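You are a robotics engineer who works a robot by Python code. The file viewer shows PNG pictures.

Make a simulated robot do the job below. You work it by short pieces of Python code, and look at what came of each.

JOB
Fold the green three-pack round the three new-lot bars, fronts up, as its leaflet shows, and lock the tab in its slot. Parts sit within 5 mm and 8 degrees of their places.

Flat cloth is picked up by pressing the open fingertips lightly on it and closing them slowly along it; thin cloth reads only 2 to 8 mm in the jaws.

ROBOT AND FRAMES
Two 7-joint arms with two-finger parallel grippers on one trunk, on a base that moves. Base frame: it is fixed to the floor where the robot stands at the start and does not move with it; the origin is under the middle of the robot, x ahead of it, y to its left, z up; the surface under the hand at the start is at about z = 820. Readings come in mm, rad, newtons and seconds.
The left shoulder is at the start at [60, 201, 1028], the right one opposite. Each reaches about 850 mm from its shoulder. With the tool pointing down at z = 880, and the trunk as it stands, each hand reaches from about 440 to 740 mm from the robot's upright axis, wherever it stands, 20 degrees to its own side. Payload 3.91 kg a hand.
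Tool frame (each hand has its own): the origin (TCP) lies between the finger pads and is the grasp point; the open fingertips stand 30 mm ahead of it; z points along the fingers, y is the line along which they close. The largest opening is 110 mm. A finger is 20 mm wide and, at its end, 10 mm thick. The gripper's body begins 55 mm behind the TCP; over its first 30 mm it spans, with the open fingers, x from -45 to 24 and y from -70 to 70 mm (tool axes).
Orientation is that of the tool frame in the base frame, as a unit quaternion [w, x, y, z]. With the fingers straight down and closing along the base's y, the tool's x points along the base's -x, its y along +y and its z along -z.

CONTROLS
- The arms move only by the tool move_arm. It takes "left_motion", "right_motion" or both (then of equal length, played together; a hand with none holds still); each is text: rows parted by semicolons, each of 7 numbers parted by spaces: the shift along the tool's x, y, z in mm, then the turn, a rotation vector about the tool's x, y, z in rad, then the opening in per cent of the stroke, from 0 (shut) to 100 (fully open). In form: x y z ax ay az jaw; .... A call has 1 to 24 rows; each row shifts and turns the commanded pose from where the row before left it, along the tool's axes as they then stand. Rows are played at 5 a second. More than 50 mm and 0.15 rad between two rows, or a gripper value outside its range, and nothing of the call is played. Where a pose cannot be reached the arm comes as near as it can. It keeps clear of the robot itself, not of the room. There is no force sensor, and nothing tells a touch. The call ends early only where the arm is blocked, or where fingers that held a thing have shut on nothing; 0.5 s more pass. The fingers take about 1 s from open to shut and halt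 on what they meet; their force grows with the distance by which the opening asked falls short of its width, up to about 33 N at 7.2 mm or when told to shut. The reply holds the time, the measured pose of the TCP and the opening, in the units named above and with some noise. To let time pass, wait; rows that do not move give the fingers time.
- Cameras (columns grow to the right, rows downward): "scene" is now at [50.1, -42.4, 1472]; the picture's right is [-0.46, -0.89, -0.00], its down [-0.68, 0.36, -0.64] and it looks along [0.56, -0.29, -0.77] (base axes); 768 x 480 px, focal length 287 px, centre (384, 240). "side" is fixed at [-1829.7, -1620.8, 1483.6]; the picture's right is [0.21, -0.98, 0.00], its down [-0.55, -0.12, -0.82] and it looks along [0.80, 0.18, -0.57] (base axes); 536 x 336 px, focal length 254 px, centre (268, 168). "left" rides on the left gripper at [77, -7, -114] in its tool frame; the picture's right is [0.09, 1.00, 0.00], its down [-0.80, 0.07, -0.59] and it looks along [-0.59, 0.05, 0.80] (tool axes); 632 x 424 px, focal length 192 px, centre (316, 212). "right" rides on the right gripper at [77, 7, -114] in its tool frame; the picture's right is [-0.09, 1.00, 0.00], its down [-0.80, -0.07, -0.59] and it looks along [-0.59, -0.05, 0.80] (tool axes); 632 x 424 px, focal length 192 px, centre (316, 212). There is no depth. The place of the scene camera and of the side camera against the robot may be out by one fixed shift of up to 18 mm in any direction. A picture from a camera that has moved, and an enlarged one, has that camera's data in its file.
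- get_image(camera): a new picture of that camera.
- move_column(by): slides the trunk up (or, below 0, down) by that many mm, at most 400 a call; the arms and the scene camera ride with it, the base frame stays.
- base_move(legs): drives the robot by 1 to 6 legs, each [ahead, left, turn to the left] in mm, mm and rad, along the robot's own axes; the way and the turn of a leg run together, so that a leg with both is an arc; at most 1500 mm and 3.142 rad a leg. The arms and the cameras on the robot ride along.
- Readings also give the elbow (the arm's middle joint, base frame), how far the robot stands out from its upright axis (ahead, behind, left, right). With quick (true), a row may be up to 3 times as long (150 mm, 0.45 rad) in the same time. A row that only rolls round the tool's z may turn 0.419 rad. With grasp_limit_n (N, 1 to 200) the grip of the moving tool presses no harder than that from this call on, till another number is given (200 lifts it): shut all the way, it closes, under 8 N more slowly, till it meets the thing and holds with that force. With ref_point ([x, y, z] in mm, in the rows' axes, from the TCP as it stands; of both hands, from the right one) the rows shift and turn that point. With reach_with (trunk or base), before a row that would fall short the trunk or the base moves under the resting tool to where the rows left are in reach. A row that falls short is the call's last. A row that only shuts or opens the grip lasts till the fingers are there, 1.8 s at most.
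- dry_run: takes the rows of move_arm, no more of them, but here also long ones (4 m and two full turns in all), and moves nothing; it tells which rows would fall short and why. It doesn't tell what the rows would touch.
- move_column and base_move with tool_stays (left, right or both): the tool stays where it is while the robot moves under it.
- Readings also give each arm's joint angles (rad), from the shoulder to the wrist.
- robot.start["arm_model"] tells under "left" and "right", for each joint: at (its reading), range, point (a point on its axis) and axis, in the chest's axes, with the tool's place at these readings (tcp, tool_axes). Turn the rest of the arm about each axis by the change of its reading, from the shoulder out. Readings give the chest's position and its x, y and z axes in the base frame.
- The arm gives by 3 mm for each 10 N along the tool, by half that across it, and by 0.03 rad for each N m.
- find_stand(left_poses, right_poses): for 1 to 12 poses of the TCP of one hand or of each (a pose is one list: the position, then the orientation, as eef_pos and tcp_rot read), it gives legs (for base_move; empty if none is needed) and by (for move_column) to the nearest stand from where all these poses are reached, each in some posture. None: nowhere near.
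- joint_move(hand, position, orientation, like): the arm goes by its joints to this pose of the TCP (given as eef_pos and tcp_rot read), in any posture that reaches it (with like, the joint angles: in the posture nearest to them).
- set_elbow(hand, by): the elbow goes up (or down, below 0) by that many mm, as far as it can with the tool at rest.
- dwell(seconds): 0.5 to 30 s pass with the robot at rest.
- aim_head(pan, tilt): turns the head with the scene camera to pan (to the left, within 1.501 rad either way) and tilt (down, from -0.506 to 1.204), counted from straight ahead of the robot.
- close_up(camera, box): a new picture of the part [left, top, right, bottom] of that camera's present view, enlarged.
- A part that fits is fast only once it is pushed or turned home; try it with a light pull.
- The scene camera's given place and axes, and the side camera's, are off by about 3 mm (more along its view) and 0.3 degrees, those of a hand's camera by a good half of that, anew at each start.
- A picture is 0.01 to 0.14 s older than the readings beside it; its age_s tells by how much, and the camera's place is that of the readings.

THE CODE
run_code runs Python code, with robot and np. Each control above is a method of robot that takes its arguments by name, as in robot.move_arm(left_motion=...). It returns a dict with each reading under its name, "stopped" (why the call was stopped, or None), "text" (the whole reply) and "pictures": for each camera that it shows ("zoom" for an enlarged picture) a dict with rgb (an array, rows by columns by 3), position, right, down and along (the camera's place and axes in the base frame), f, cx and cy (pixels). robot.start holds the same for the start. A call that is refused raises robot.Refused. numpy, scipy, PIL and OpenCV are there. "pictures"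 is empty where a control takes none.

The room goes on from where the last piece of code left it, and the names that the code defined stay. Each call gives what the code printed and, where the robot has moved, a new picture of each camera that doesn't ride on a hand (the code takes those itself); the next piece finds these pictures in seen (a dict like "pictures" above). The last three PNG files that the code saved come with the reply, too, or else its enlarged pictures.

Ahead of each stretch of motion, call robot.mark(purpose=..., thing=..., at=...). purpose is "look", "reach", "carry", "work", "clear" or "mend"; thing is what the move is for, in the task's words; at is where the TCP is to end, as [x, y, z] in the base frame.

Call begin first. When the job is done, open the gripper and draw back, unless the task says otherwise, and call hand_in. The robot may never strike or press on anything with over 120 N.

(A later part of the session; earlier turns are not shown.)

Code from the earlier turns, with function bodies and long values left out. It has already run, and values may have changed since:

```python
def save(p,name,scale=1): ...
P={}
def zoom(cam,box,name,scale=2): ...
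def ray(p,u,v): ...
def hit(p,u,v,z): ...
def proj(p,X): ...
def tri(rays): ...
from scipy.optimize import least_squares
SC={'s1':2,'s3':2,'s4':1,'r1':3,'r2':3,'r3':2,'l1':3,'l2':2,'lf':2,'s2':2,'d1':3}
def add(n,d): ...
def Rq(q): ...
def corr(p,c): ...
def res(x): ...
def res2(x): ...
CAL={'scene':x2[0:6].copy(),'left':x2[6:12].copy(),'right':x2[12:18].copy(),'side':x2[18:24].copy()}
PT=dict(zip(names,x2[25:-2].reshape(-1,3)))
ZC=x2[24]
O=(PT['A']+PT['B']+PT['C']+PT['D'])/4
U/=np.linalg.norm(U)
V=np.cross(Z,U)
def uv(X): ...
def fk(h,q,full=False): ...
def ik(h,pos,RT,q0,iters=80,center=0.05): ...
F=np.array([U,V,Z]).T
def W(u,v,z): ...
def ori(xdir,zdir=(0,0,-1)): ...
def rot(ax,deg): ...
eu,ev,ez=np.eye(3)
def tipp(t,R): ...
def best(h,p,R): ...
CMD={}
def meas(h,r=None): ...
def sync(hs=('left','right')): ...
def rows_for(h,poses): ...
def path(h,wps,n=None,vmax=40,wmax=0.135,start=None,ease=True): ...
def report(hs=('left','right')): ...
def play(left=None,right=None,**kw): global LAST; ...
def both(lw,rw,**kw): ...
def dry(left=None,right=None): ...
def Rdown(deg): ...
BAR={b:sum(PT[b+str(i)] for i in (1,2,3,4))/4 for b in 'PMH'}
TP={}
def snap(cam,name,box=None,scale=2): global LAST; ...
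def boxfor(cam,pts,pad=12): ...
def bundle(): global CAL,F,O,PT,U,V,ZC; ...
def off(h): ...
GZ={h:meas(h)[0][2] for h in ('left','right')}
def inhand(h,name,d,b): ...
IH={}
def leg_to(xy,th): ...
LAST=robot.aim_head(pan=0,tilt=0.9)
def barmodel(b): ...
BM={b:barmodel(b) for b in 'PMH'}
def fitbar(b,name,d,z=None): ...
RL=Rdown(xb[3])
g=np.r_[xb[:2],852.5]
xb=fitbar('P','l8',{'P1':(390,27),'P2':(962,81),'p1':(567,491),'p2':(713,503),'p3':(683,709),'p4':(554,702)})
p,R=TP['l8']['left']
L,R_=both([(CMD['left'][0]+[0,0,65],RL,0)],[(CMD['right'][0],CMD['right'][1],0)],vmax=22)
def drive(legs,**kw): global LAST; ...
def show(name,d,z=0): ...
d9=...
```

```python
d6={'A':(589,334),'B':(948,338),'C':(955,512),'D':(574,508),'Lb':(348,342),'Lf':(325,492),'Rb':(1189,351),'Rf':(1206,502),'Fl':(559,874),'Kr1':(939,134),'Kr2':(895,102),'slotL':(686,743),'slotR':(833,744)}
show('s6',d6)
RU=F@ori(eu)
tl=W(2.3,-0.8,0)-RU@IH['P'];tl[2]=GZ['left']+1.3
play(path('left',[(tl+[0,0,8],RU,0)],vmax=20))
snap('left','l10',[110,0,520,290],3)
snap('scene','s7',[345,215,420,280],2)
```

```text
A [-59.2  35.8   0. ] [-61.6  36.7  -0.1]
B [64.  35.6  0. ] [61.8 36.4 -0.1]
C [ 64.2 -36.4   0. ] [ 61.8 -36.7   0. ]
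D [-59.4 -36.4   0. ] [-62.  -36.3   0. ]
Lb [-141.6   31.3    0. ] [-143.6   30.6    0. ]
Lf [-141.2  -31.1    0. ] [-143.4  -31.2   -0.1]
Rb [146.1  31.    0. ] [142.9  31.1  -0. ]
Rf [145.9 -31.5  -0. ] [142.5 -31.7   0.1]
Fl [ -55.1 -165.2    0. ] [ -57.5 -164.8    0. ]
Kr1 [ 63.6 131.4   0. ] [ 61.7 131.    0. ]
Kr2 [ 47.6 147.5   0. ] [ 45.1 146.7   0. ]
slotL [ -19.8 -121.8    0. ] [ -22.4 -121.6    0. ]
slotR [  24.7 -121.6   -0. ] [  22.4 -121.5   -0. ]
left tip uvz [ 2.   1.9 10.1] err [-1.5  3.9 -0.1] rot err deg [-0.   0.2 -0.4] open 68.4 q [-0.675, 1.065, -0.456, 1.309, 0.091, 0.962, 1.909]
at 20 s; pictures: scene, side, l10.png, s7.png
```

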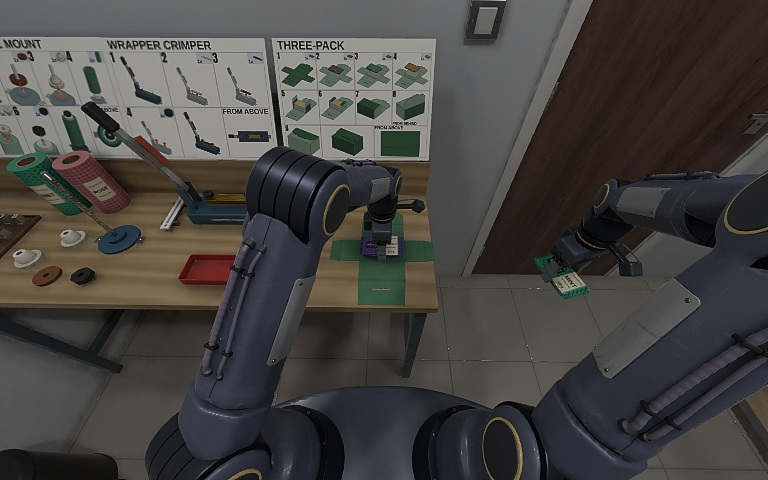

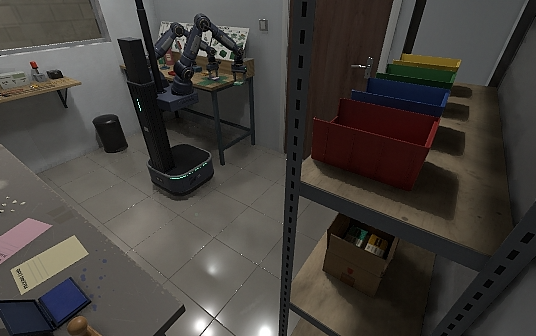

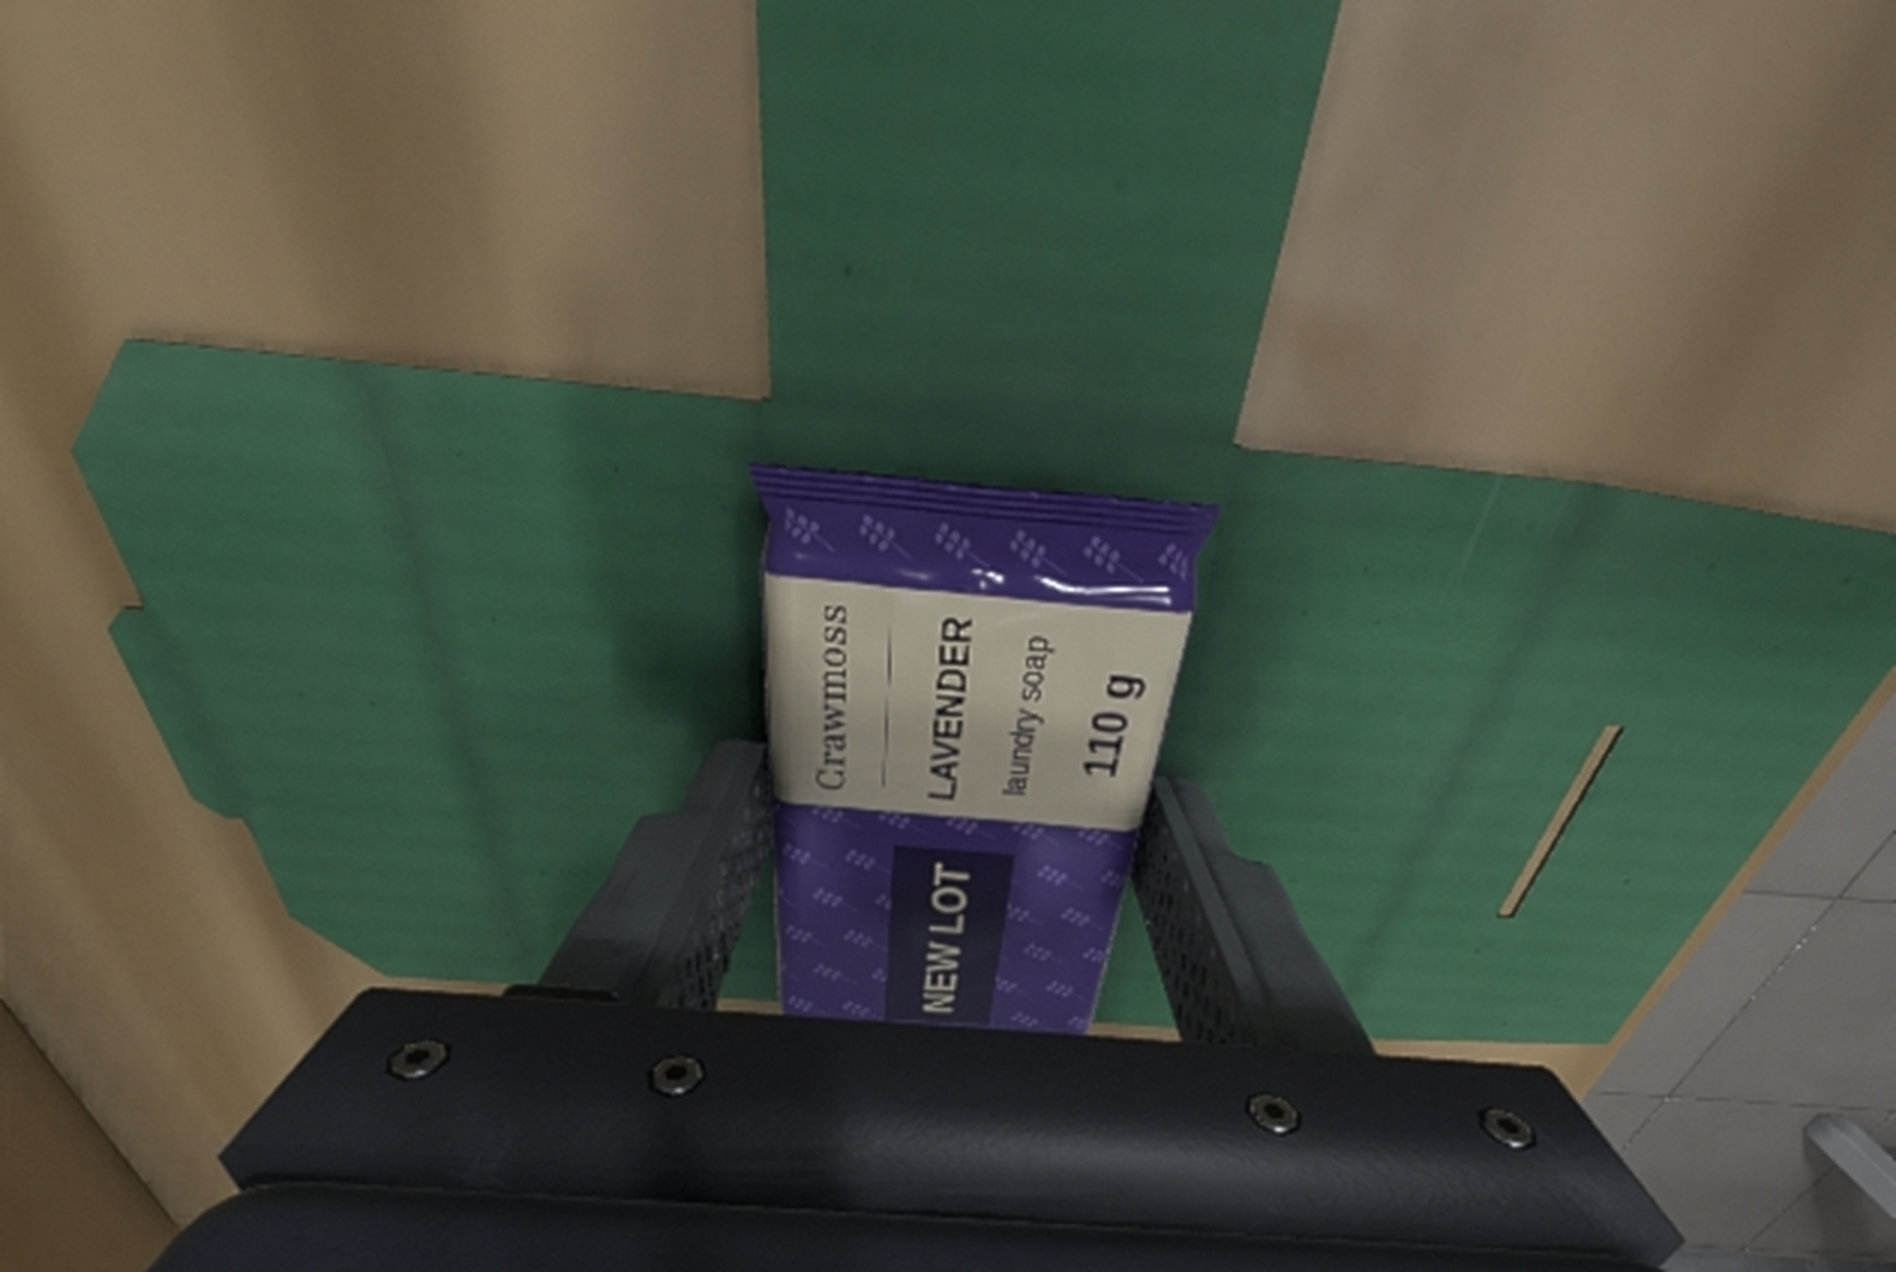

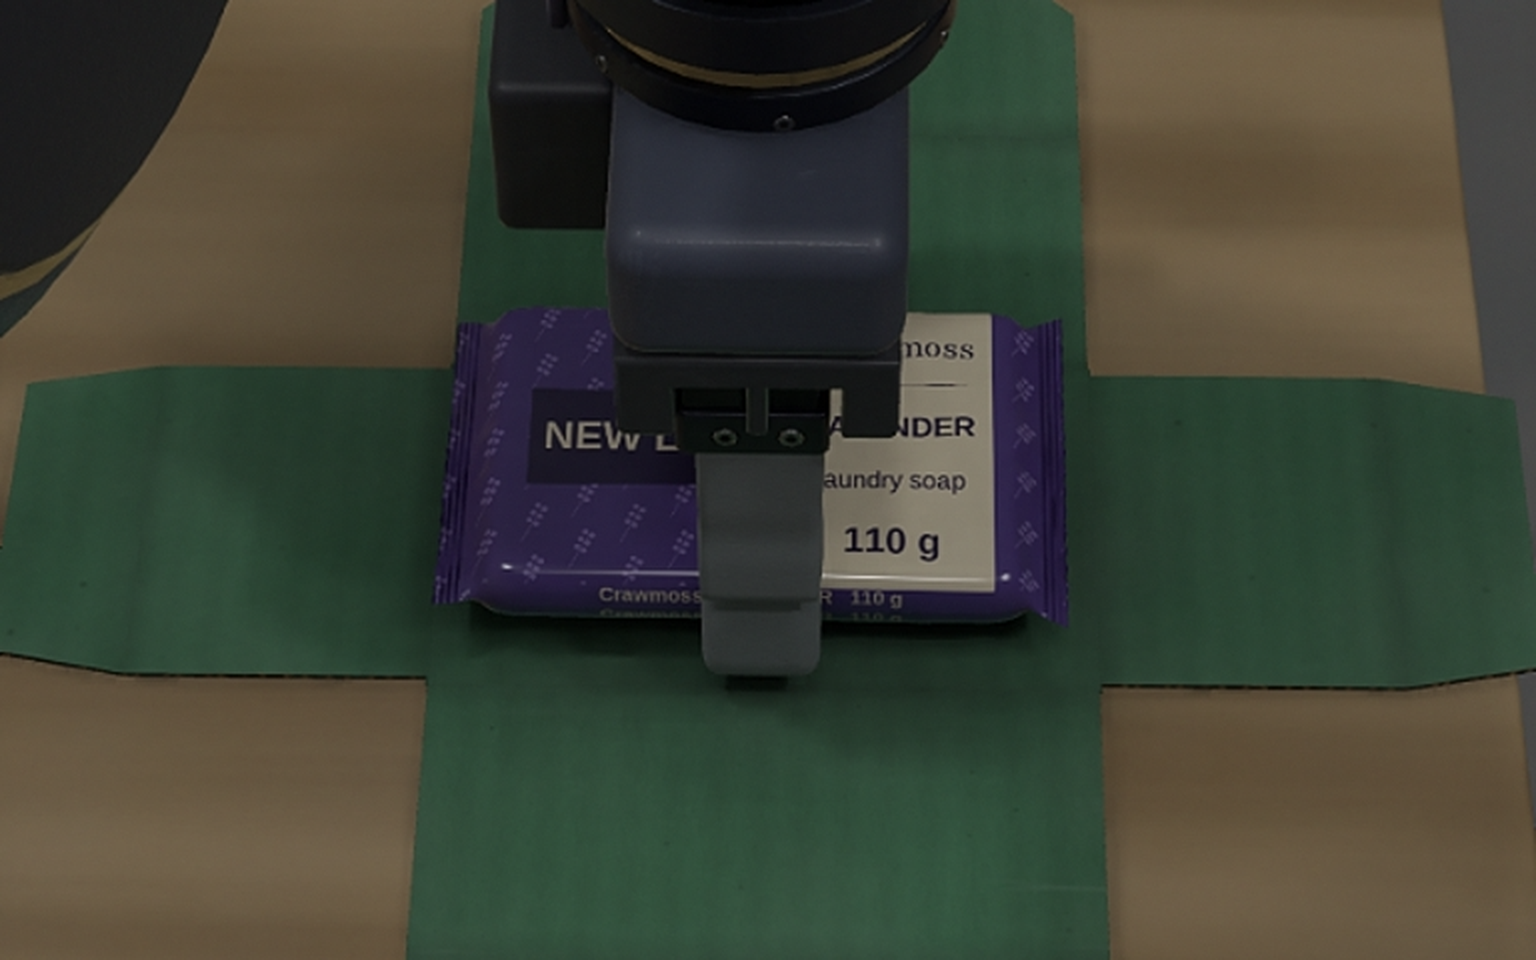

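```python
CM={k:uv(PT[k]) for k in PT}
sh=F@np.array([2.4,-0.2,0]);O=O+sh
for k in PT: PT[k]=PT[k]+sh
for b in BAR: BAR[b]=BAR[b]+sh
d10={'B':(770,401),'C':(1235,447),'Kr1':(127,339),'Kr2':(71,451),'Kl2':(289,914),'Kl1':(386,975),'Fl':(1607,1044),'slotR':(1615,726),'slotL':(1505,916)}
show('l10',d10)
fitbar('P','l10',{'P1':(747,461),'P2':(1220,506),'p1':(894,846),'p2':(1015,855),'p3':(990,1025),'p4':(884,1018)})
show('s7',{'B':(1088,376),'C':(1101,685),'D':(427,677),'Lb':(28,383),'Rb':(1514,400)})
fitbar('P','s7',{'P1':(1062,319),'P2':(1069,626),'P3':(431,603),'P4':(457,323),'p4':(533,389),'p3':(526,482)},z=meas('left')[0][2]-IH['P'][2])
for i in range(3):
    r=robot.get_image(camera='left');print(r['pictures']['left']['position'],r.get('left_eef_pos'))
```

```text
B [62.1 36.6  0. ] [61.8 36.4 -0.1]
C [ 62.  -35.8   0. ] [ 61.8 -36.7   0. ]
Kr1 [ 62.  130.8   0. ] [ 61.7 131.    0. ]
Kr2 [ 46.1 146.8   0. ] [ 45.1 146.7   0. ]
Kl2 [-43.8 146.9   0. ] [-45.1 147.2   0. ]
Kl1 [-60. 131.   0.] [-61.5 130.2   0. ]
Fl [ -56.7 -163.7    0. ] [ -57.5 -164.8    0. ]
slotR [  22.9 -120.2    0. ] [  22.4 -121.5   -0. ]
slotL [ -21.4 -120.3    0. ] [ -22.4 -121.6    0. ]
P [ 380.7 -641.3  836.3  247. ] uv [-1.6  2.9 14.7] yaw vs carton 359.75 rms 0.54
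B [61.5 35.9  0. ] [61.8 36.4 -0.1]
C [ 61.8 -36.3   0. ] [ 61.8 -36.7   0. ]
D [-61.8 -36.2   0. ] [-62.  -36.3   0. ]
Lb [-143.8   31.6    0. ] [-143.6   30.6    0. ]
Rb [143.5  31.1   0. ] [142.9  31.1  -0. ]
P [ 380.3 -640.4  836.9  247.1] uv [-2.4  2.2 15.2] yaw vs carton 359.79 rms 0.76
[ 356.6 -716.8  975.6] None
[ 356.6 -716.8  975.6] None
[ 356.6 -716.8  975.6] None
at 20 s; pictures: none, as the robot has not moved
```

```python
def rel(h,d,o=None,R=None): return (CMD[h][0]+F@np.array(d,float),CMD[h][1] if R is None else R,CMD[h][2] if o is None else o)
play([rel('left',(2.2,-2.3,-2.5)),rel('left',(2.2,-2.3,-5.5)),rel('left',(2.2,-2.3,-7.8))])
snap('scene','s8',[345,215,420,280],2)
```

```text
left tip uvz [ 3.2 -0.7  2.2] err [-0.2  3.3 -0.2] rot err deg [ 0.2  0.  -0.4] open 68.4 q [-0.679, 1.077, -0.452, 1.318, 0.094, 0.942, 1.915]
at 21 s; pictures: scene, side, s8.png
```

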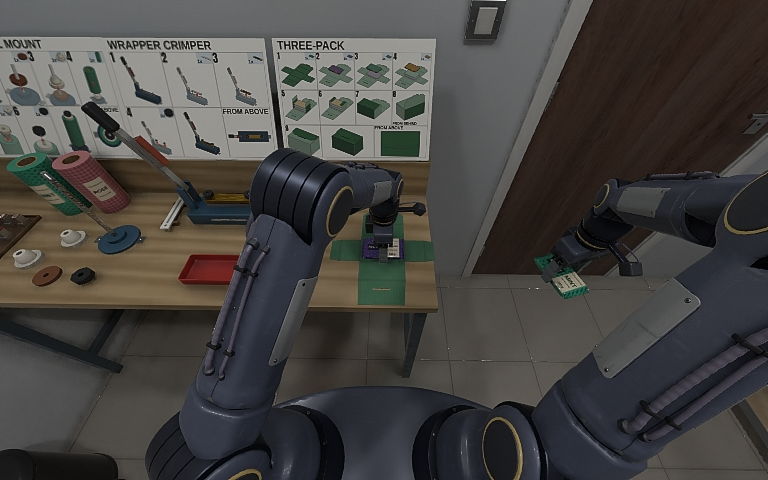

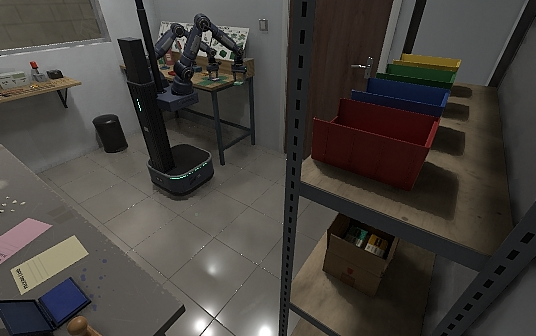

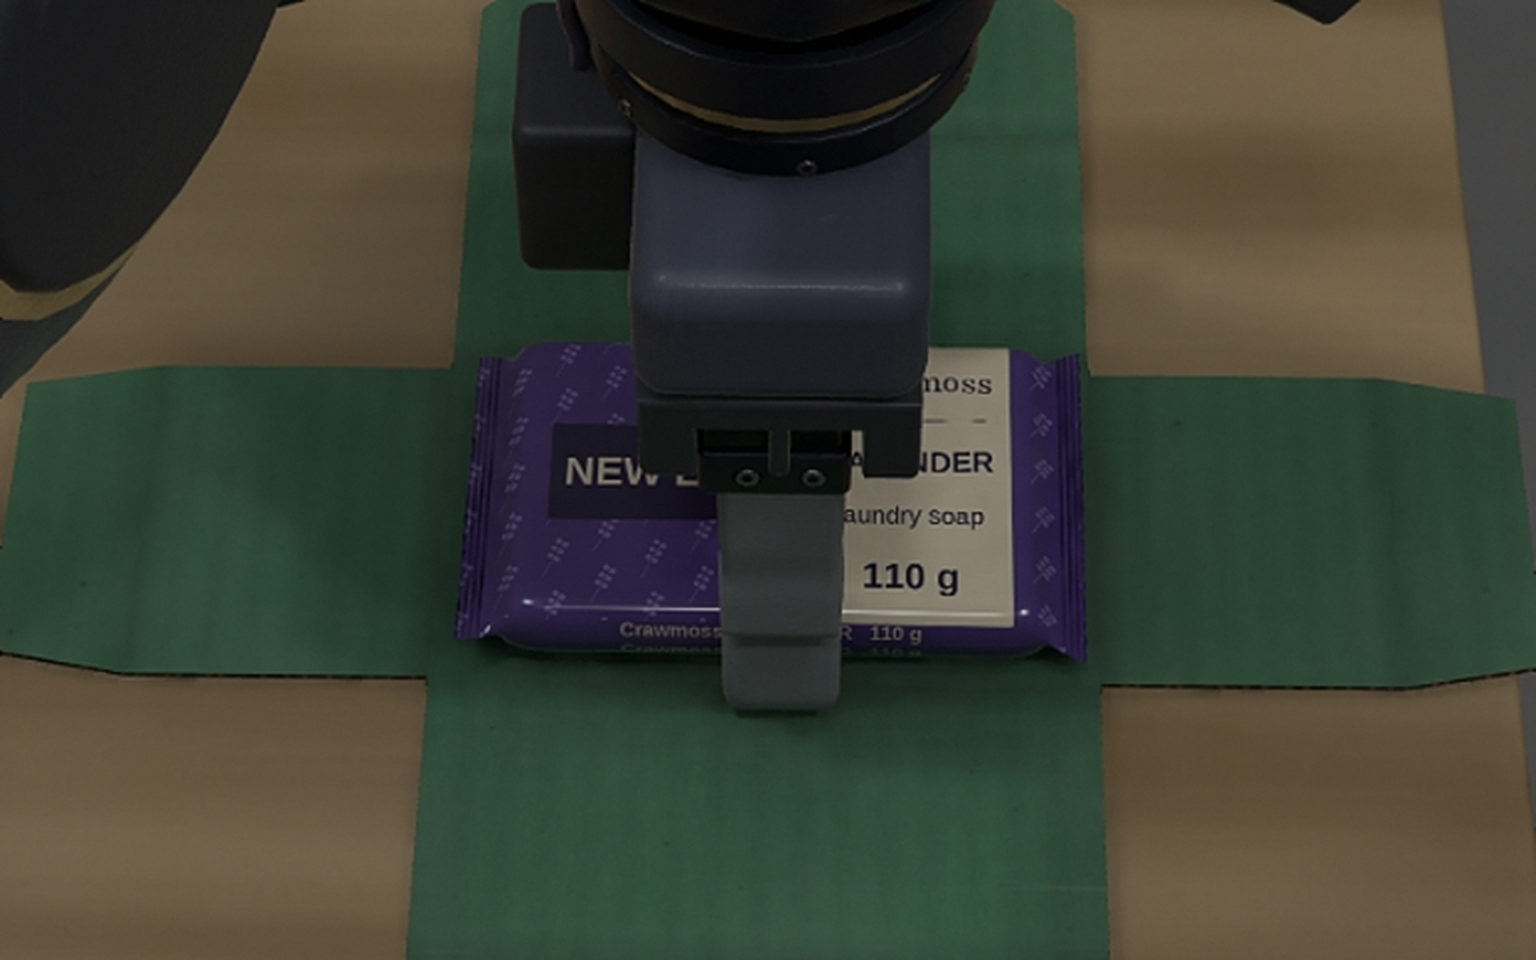

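```python
fitbar('P','s8',{'P1':(1079,353),'P2':(1087,662),'P3':(454,638),'P4':(479,357),'p4':(554,424),'p3':(548,517)},z=ZC+7.4)
robot.mark(purpose='clear',thing='lavender bar',at=[float(a) for a in W(0,0,70)])
play([rel('left',(0,0,0),90)]+path('left',[rel('left',(0,0,30),90)],start=rel('left',(0,0,0),90),vmax=20))
robot.mark(purpose='carry',thing='mint bar onto the lavender; left hand to the honey bar',at=[float(a) for a in W(0,0,50)])
RH=Rdown(-22.6+180)
tr=W(0.3,0,0)-RU@IH['M'];tr[2]=GZ['right']+1.3+15.5
L,R_=both([(W(-90,45,85),rot(ez,-40)@RU,92),(np.r_[BAR['H'][:2],892]-F@[-0.5,3,0],RH,92)],[(tr+F@[100,-15,40],RU,0),(tr+[0,0,9],RU,0)])
play(L,R_)
snap('right','r8',[110,0,520,290],3)
snap('scene','s9',[345,215,420,280],2)
snap('left','l11',[200,85,430,245])
```

```text
P [ 376.8 -643.   829.1  247. ] uv [ 1.4 -0.   7.4] yaw vs carton 359.74 rms 0.59
left tip uvz [ 1.7 -0.9 32.4] err [-1.6  3.2  0. ] rot err deg [ 0.1  0.1 -0.4] open 90.6 q [-0.698, 1.03, -0.464, 1.3, 0.086, 1.011, 1.918]
left tip uvz [-204.2  105.5   40. ] err [ 1.1  3.9 -0.4] rot err deg [ 0.  -0.1  0.1] open 90.6 q [-0.11, 1.016, -0.14, 0.937, -0.246, 1.21, 0.117]
right tip uvz [-0.1 -2.1 28.8] err [-0.6 -0.9  0.2] rot err deg [-0.1 -0.1 -0.6] open 68.2 q [-0.405, 0.955, 0.009, 1.339, -0.386, 1.026, -0.911]
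at 26 s; pictures: scene, side, r8.png, s9.png, l11.png
```

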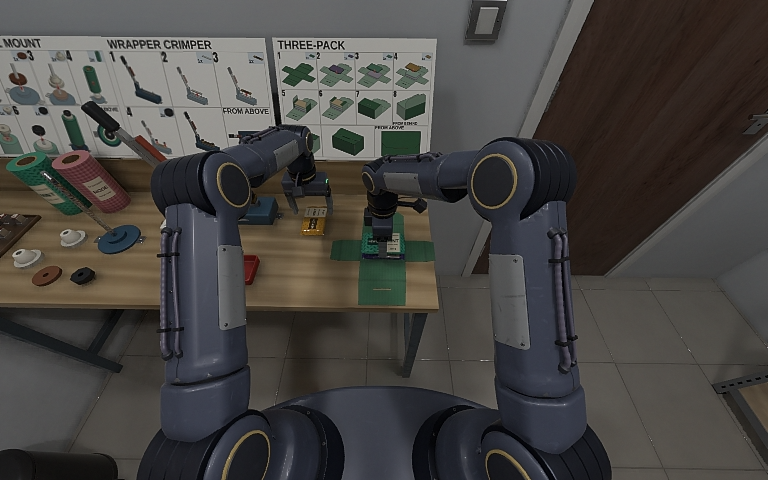

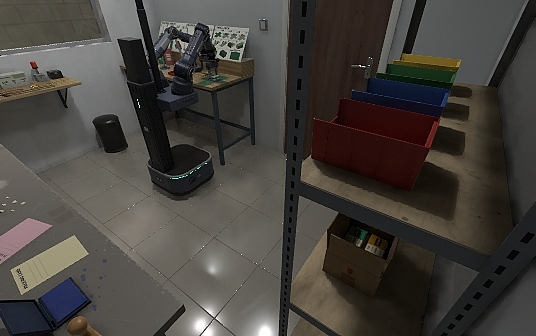

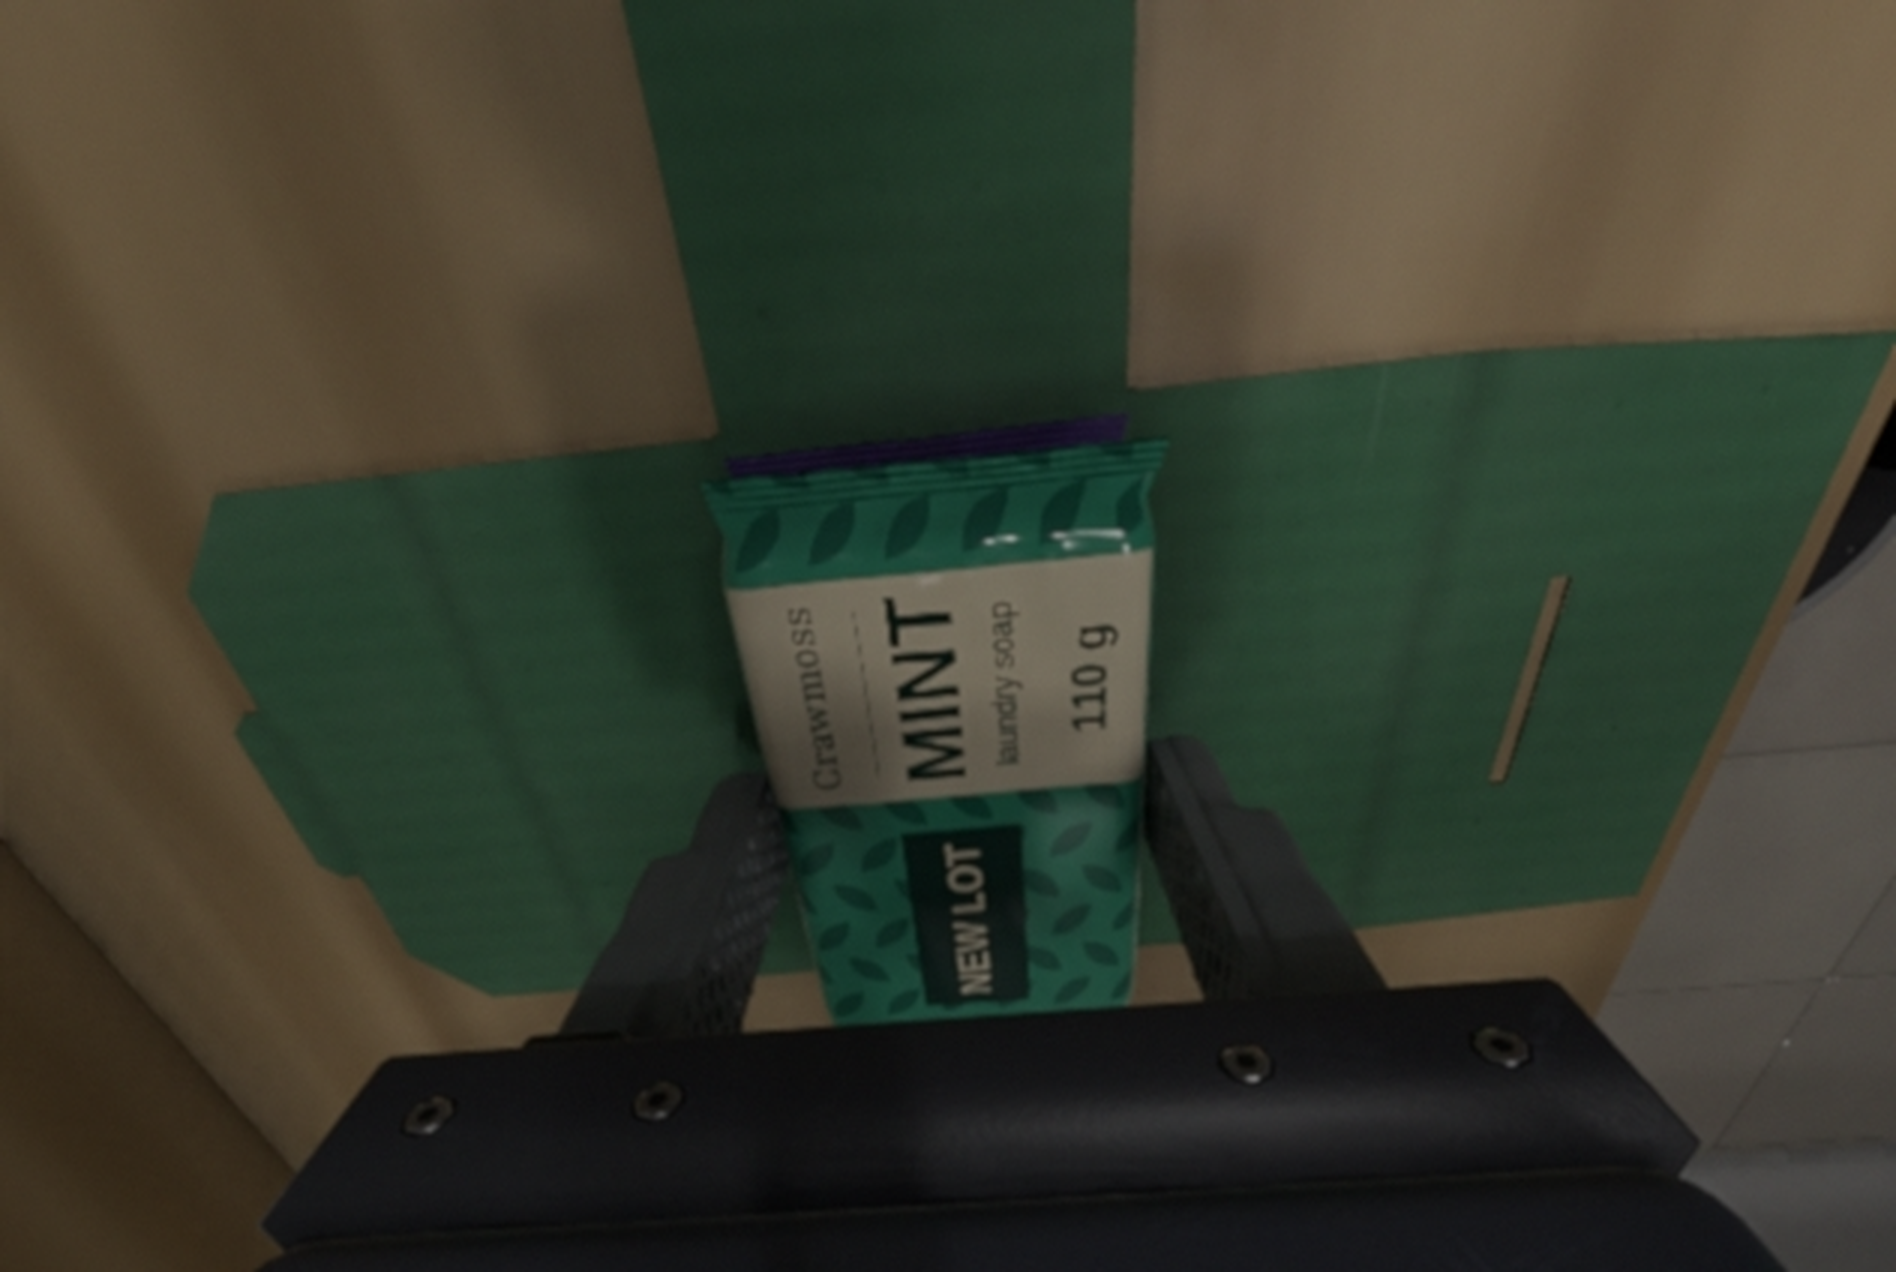

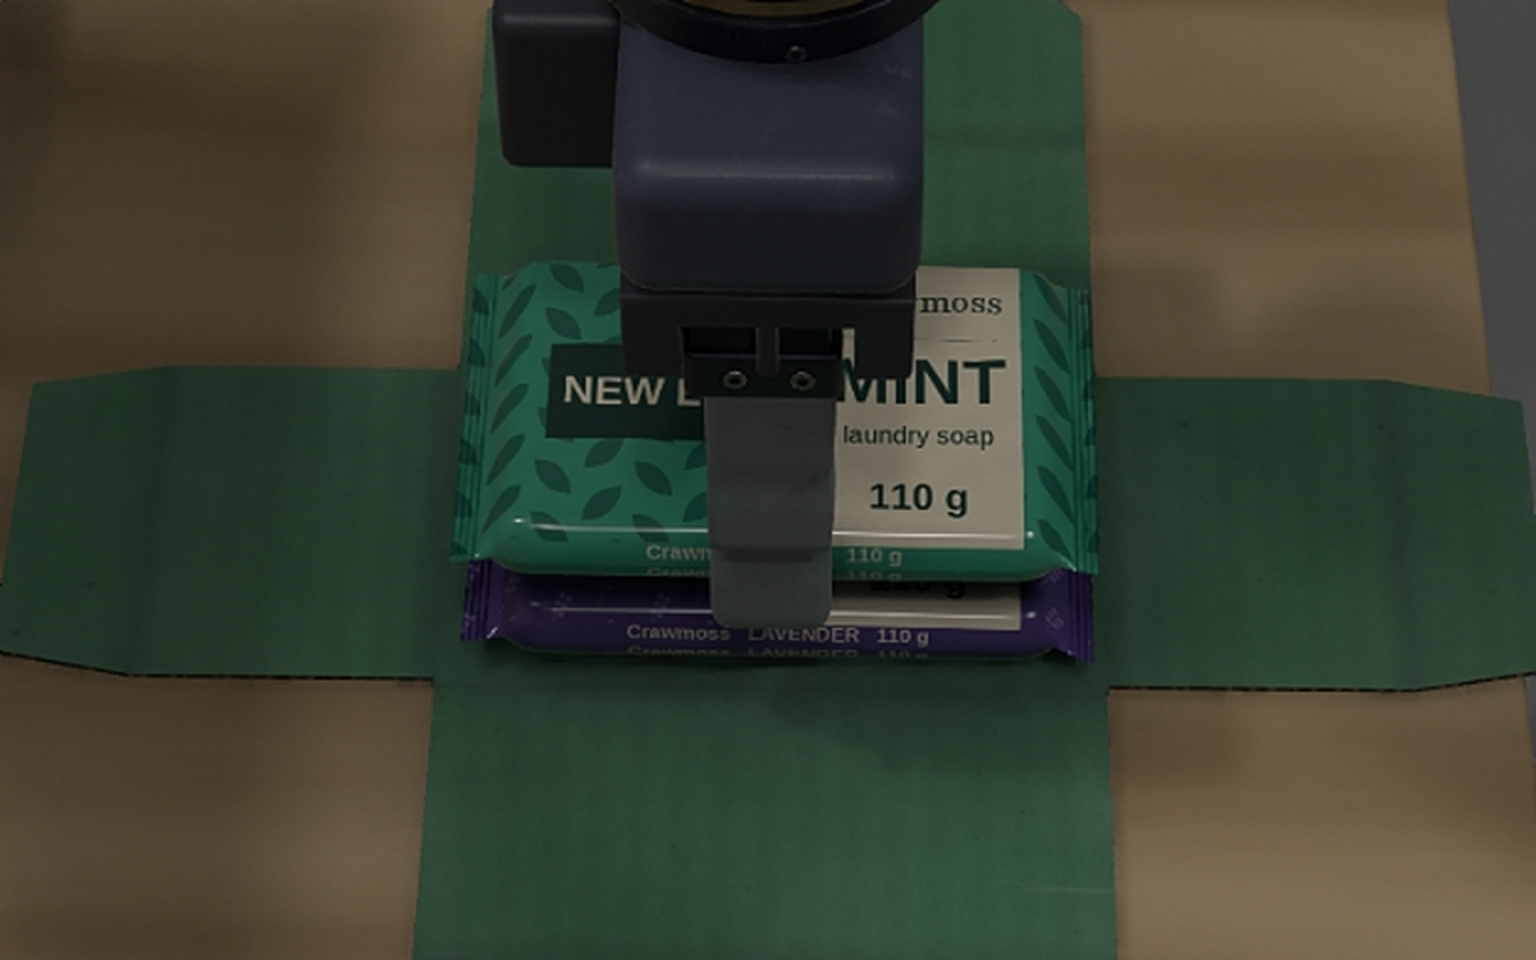

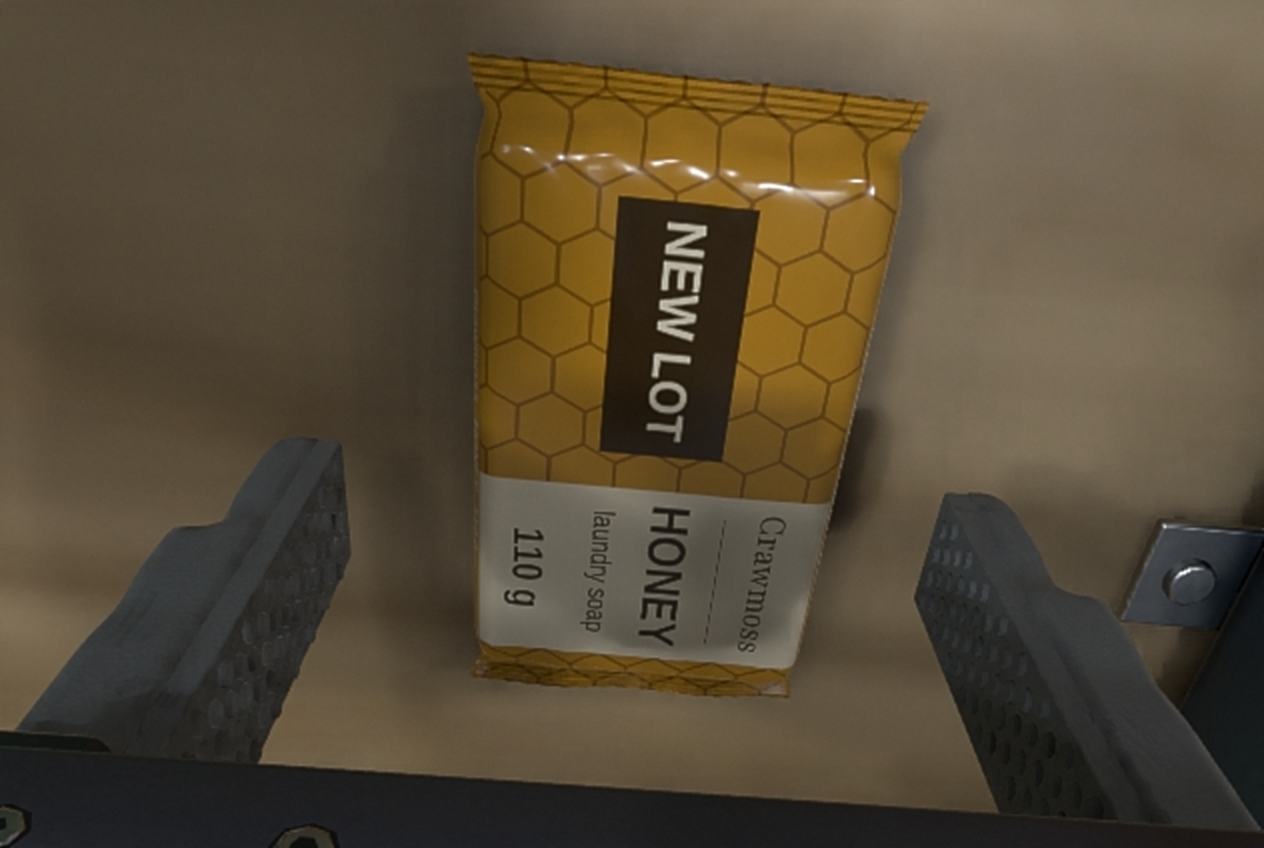

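```python
show('r8',{'B':(716,436),'C':(1127,391),'Kr1':(217,494),'Kr2':(188,593),'Kl2':(407,955),'Kl1':(495,997),'Fl':(1637,894),'Fr':(1893,331),'slotR':(1560,576),'slotL':(1496,783)})
fitbar('M','r8',{'M1':(701,483),'M2':(1171,438),'m1':(901,834),'m2':(1021,824),'m3':(1030,999),'m4':(925,1006)})
show('s9',{'A':(459,368),'C':(1108,687),'D':(433,678),'Lb':(34,383),'Rb':(1521,402)})
fitbar('M','s9',{'M1':(1089,290),'M2':(1099,574),'M3':(448,561),'M4':(471,274),'m4':(552,345),'m3':(545,437)},z=meas('right')[0][2]-IH['M'][2])
xh=fitbar('H','l11',{'H3':(467,52),'H4':(930,102),'H1':(789,698),'H2':(472,676),'h3':(619,196),'h4':(760,210),'h1':(722,461),'h2':(599,451)})
```

```text
B [59.8 35.8  0. ] [61.8 36.4 -0.1]
C [ 59.5 -36.6   0. ] [ 61.8 -36.7   0. ]
Kr1 [ 59.8 129.2   0. ] [ 61.7 131.    0. ]
Kr2 [ 43.9 145.4   0. ] [ 45.1 146.7   0. ]
Kl2 [-46.4 146.    0. ] [-45.1 147.2   0. ]
Kl1 [-62.6 129.4   0. ] [-61.5 130.2   0. ]
Fl [ -58.8 -164.9    0. ] [ -57.5 -164.8    0. ]
Fr [  55.4 -164.2    0. ] 
slotR [  20.6 -121.3    0. ] [  22.4 -121.5   -0. ]
slotL [ -24.1 -121.5    0. ] [ -22.4 -121.6    0. ]
M [ 376.1 -640.   853.9  246.9] uv [-1.1 -1.8 32.3] yaw vs carton 359.6 rms 0.62
A [-61.7  36.5   0. ] [-61.6  36.7  -0.1]
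C [ 61.8 -36.4  -0. ] [ 61.8 -36.7   0. ]
D [-61.9 -36.1   0. ] [-62.  -36.3   0. ]
Lb [-143.7   31.7    0. ] [-143.6   30.6    0. ]
Rb [143.6  31.    0. ] [142.9  31.1  -0. ]
M [ 376.9 -642.2  853.6  247.1] uv [ 0.7 -0.3 31.9] yaw vs carton 359.8 rms 0.82
H [ 554.7 -491.3  828.8  -23. ] uv [-207.2  105.5    7.2] yaw vs carton 89.73 rms 0.89
at 26 s; pictures: none, as the robot has not moved
```

```python
robot.mark(purpose='reach',thing='honey bar; mint bar set on the lavender',at=[float(xh[0]),float(xh[1]),853.0])
gl=rel('left',(-2.7,0,-38.5),86,rot(ez,-0.4)@RH);gr=rel('right',(-0.5,0.7,-9.4),0,rot(ez,0.3)@RU)
L,R_=both([gl],[gr],vmax=12)
L.append((gl[0],gl[1],0));R_.append(gr)
play(L,R_)
snap('scene','s10',[345,215,420,280],2)
snap('left','l12',[200,100,430,260])
```

```text
left tip uvz [-207.7  105.5    1.5] err [ 0.4  3.9 -0.4] rot err deg [ 0.  -0.1  0. ] open 68.1 q [-0.08, 1.068, -0.14, 0.949, -0.248, 1.143, 0.101]
right tip uvz [ 0.8  0.3 19.8] err [0.8 0.9 0.6] rot err deg [-0.2 -0.  -0.3] open 68.2 q [-0.396, 0.97, 0.009, 1.342, -0.391, 1.005, -0.918]
at 29 s; pictures: scene, side, s10.png, l12.png
```

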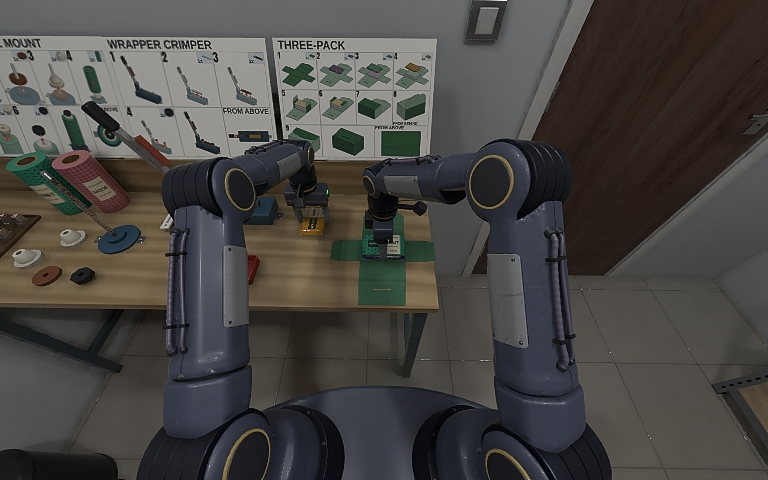

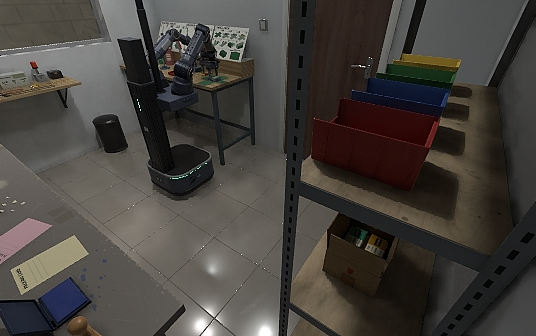

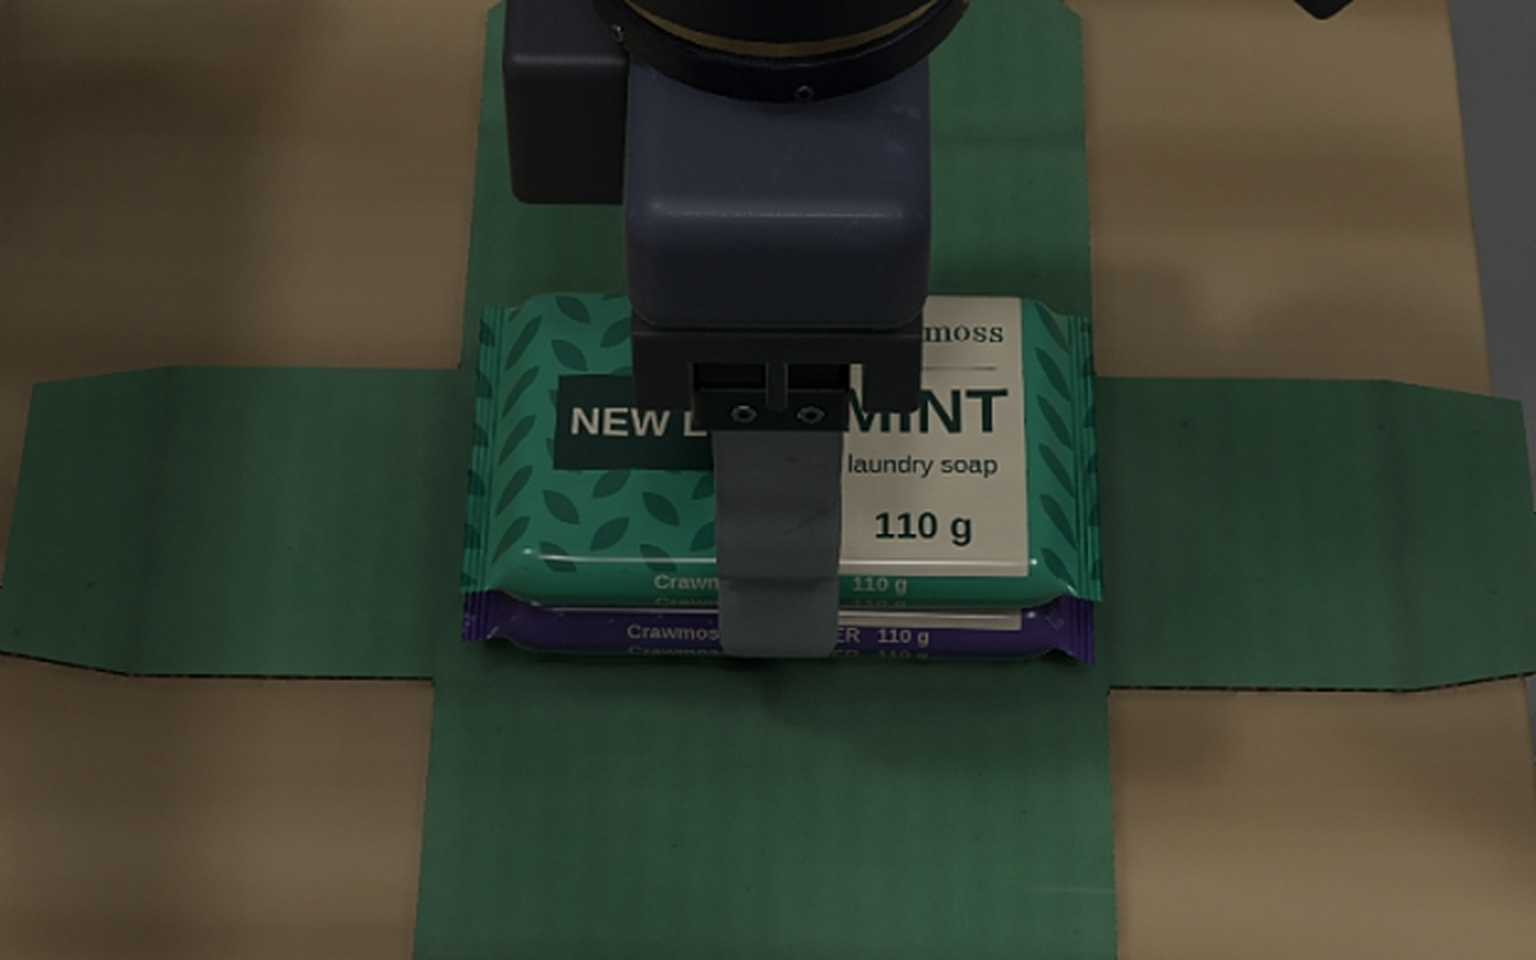

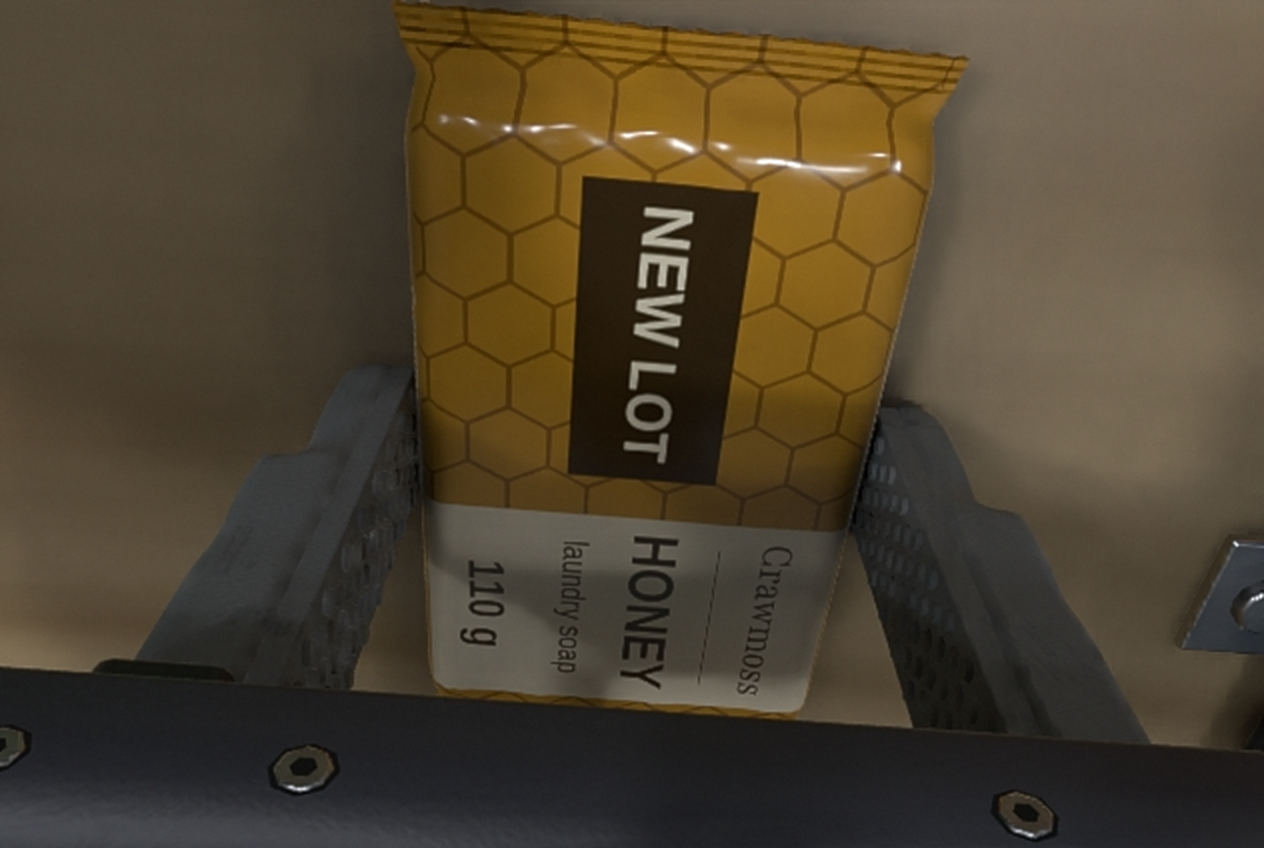

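```python
xh=fitbar('H','l12',{'H3':(393,2),'H4':(970,58),'h3':(583,176),'h4':(759,192),'h1':(715,486),'h2':(568,473)})
p,R=TP['l12']['left'];IH['H']=R.T@(xh[:3]-p);GZ['left']=p[2];print(IH['H'])
fitbar('M','s10',{'M1':(1091,320),'M2':(1102,602),'M3':(458,591),'M4':(481,305),'m4':(559,375),'m3':(552,468)},z=ZC+23)
BIAS={'left':np.array([0.,3.3,0.]),'right':np.array([1.9,0.3,0.3])}   # true minus commanded, carton axes
def pose(h,pt,Rc,o,ref=(0,0,30)):
    R=F@Rc;return (W(*(np.array(pt,float)-BIAS[h]))-R@np.array(ref,float),R,o)
def Rside(s,th): return rot(ev,s*th)@ori(s*eu)
robot.mark(purpose='clear',thing='mint bar',at=[float(a) for a in W(0,0,80)])
play([CMD['left']]+path('left',[rel('left',(0,0,30))],n=3),[rel('right',(0,0,0),92)]+path('right',[rel('right',(4,0,28),92)],start=rel('right',(0,0,0),92),n=3))
robot.mark(purpose='carry',thing='honey bar onto the mint',at=[float(a) for a in W(0,0,64)])
RM=F@ori(-eu)
tl=W(0.8,-3.3,0)-RM@IH['H'];tl[2]=GZ['left']+1.3+31
L,R_=both([(W(-110,50,100),rot(ez,35)@RM,0),(tl+[0,0,9],RM,0)],[pose('right',(105,0,42),Rside(1,25),92,(10,0,30)),pose('right',(112,0,10),Rside(1,40),92,(10,0,30))])
play(L,R_)
snap('left','l13',[110,0,520,290],3)
snap('scene','s11',[345,215,420,280],2)
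```

```text
H [ 553.8 -491.7  827.8  -23.5] uv [-206.5  104.8    6.1] yaw vs carton 89.22 rms 0.4
[ 0.7 -1.2 25.3]
M [ 376.4 -643.1  844.7 -112.8] uv [ 1.7 -0.4 23. ] yaw vs carton -0.09 rms 0.67
left tip uvz [-207.7  105.    31.1] err [ 0.3  3.4 -0.8] rot err deg [-0.1 -0.2  0. ] open 68.4 q [-0.101, 1.028, -0.138, 0.934, -0.244, 1.204, 0.101]
right tip uvz [ 5.  -0.6 47. ] err [ 1.  -0.1 -0.2] rot err deg [-0.2 -0.  -0.3] open 92.1 q [-0.401, 0.92, 0.017, 1.333, -0.382, 1.066, -0.932]
left tip uvz [ 2.9  1.7 41.4] err [ 1.5  3.8 -1.4] rot err deg [ 0.   0.  -0.1] open 68.4 q [-0.339, 0.972, 0.176, 1.29, -0.518, 1.107, -0.848]
right tip uvz [103.3   0.4  15.3] err [ 0.9  0.8 -0.8] rot err deg [-0.2  0.  -0. ] open 92.1 q [0.377, 0.859, 0.391, 1.524, 0.072, 0.833, -1.719]
at 35 s; pictures: scene, side, l13.png, s11.png
```

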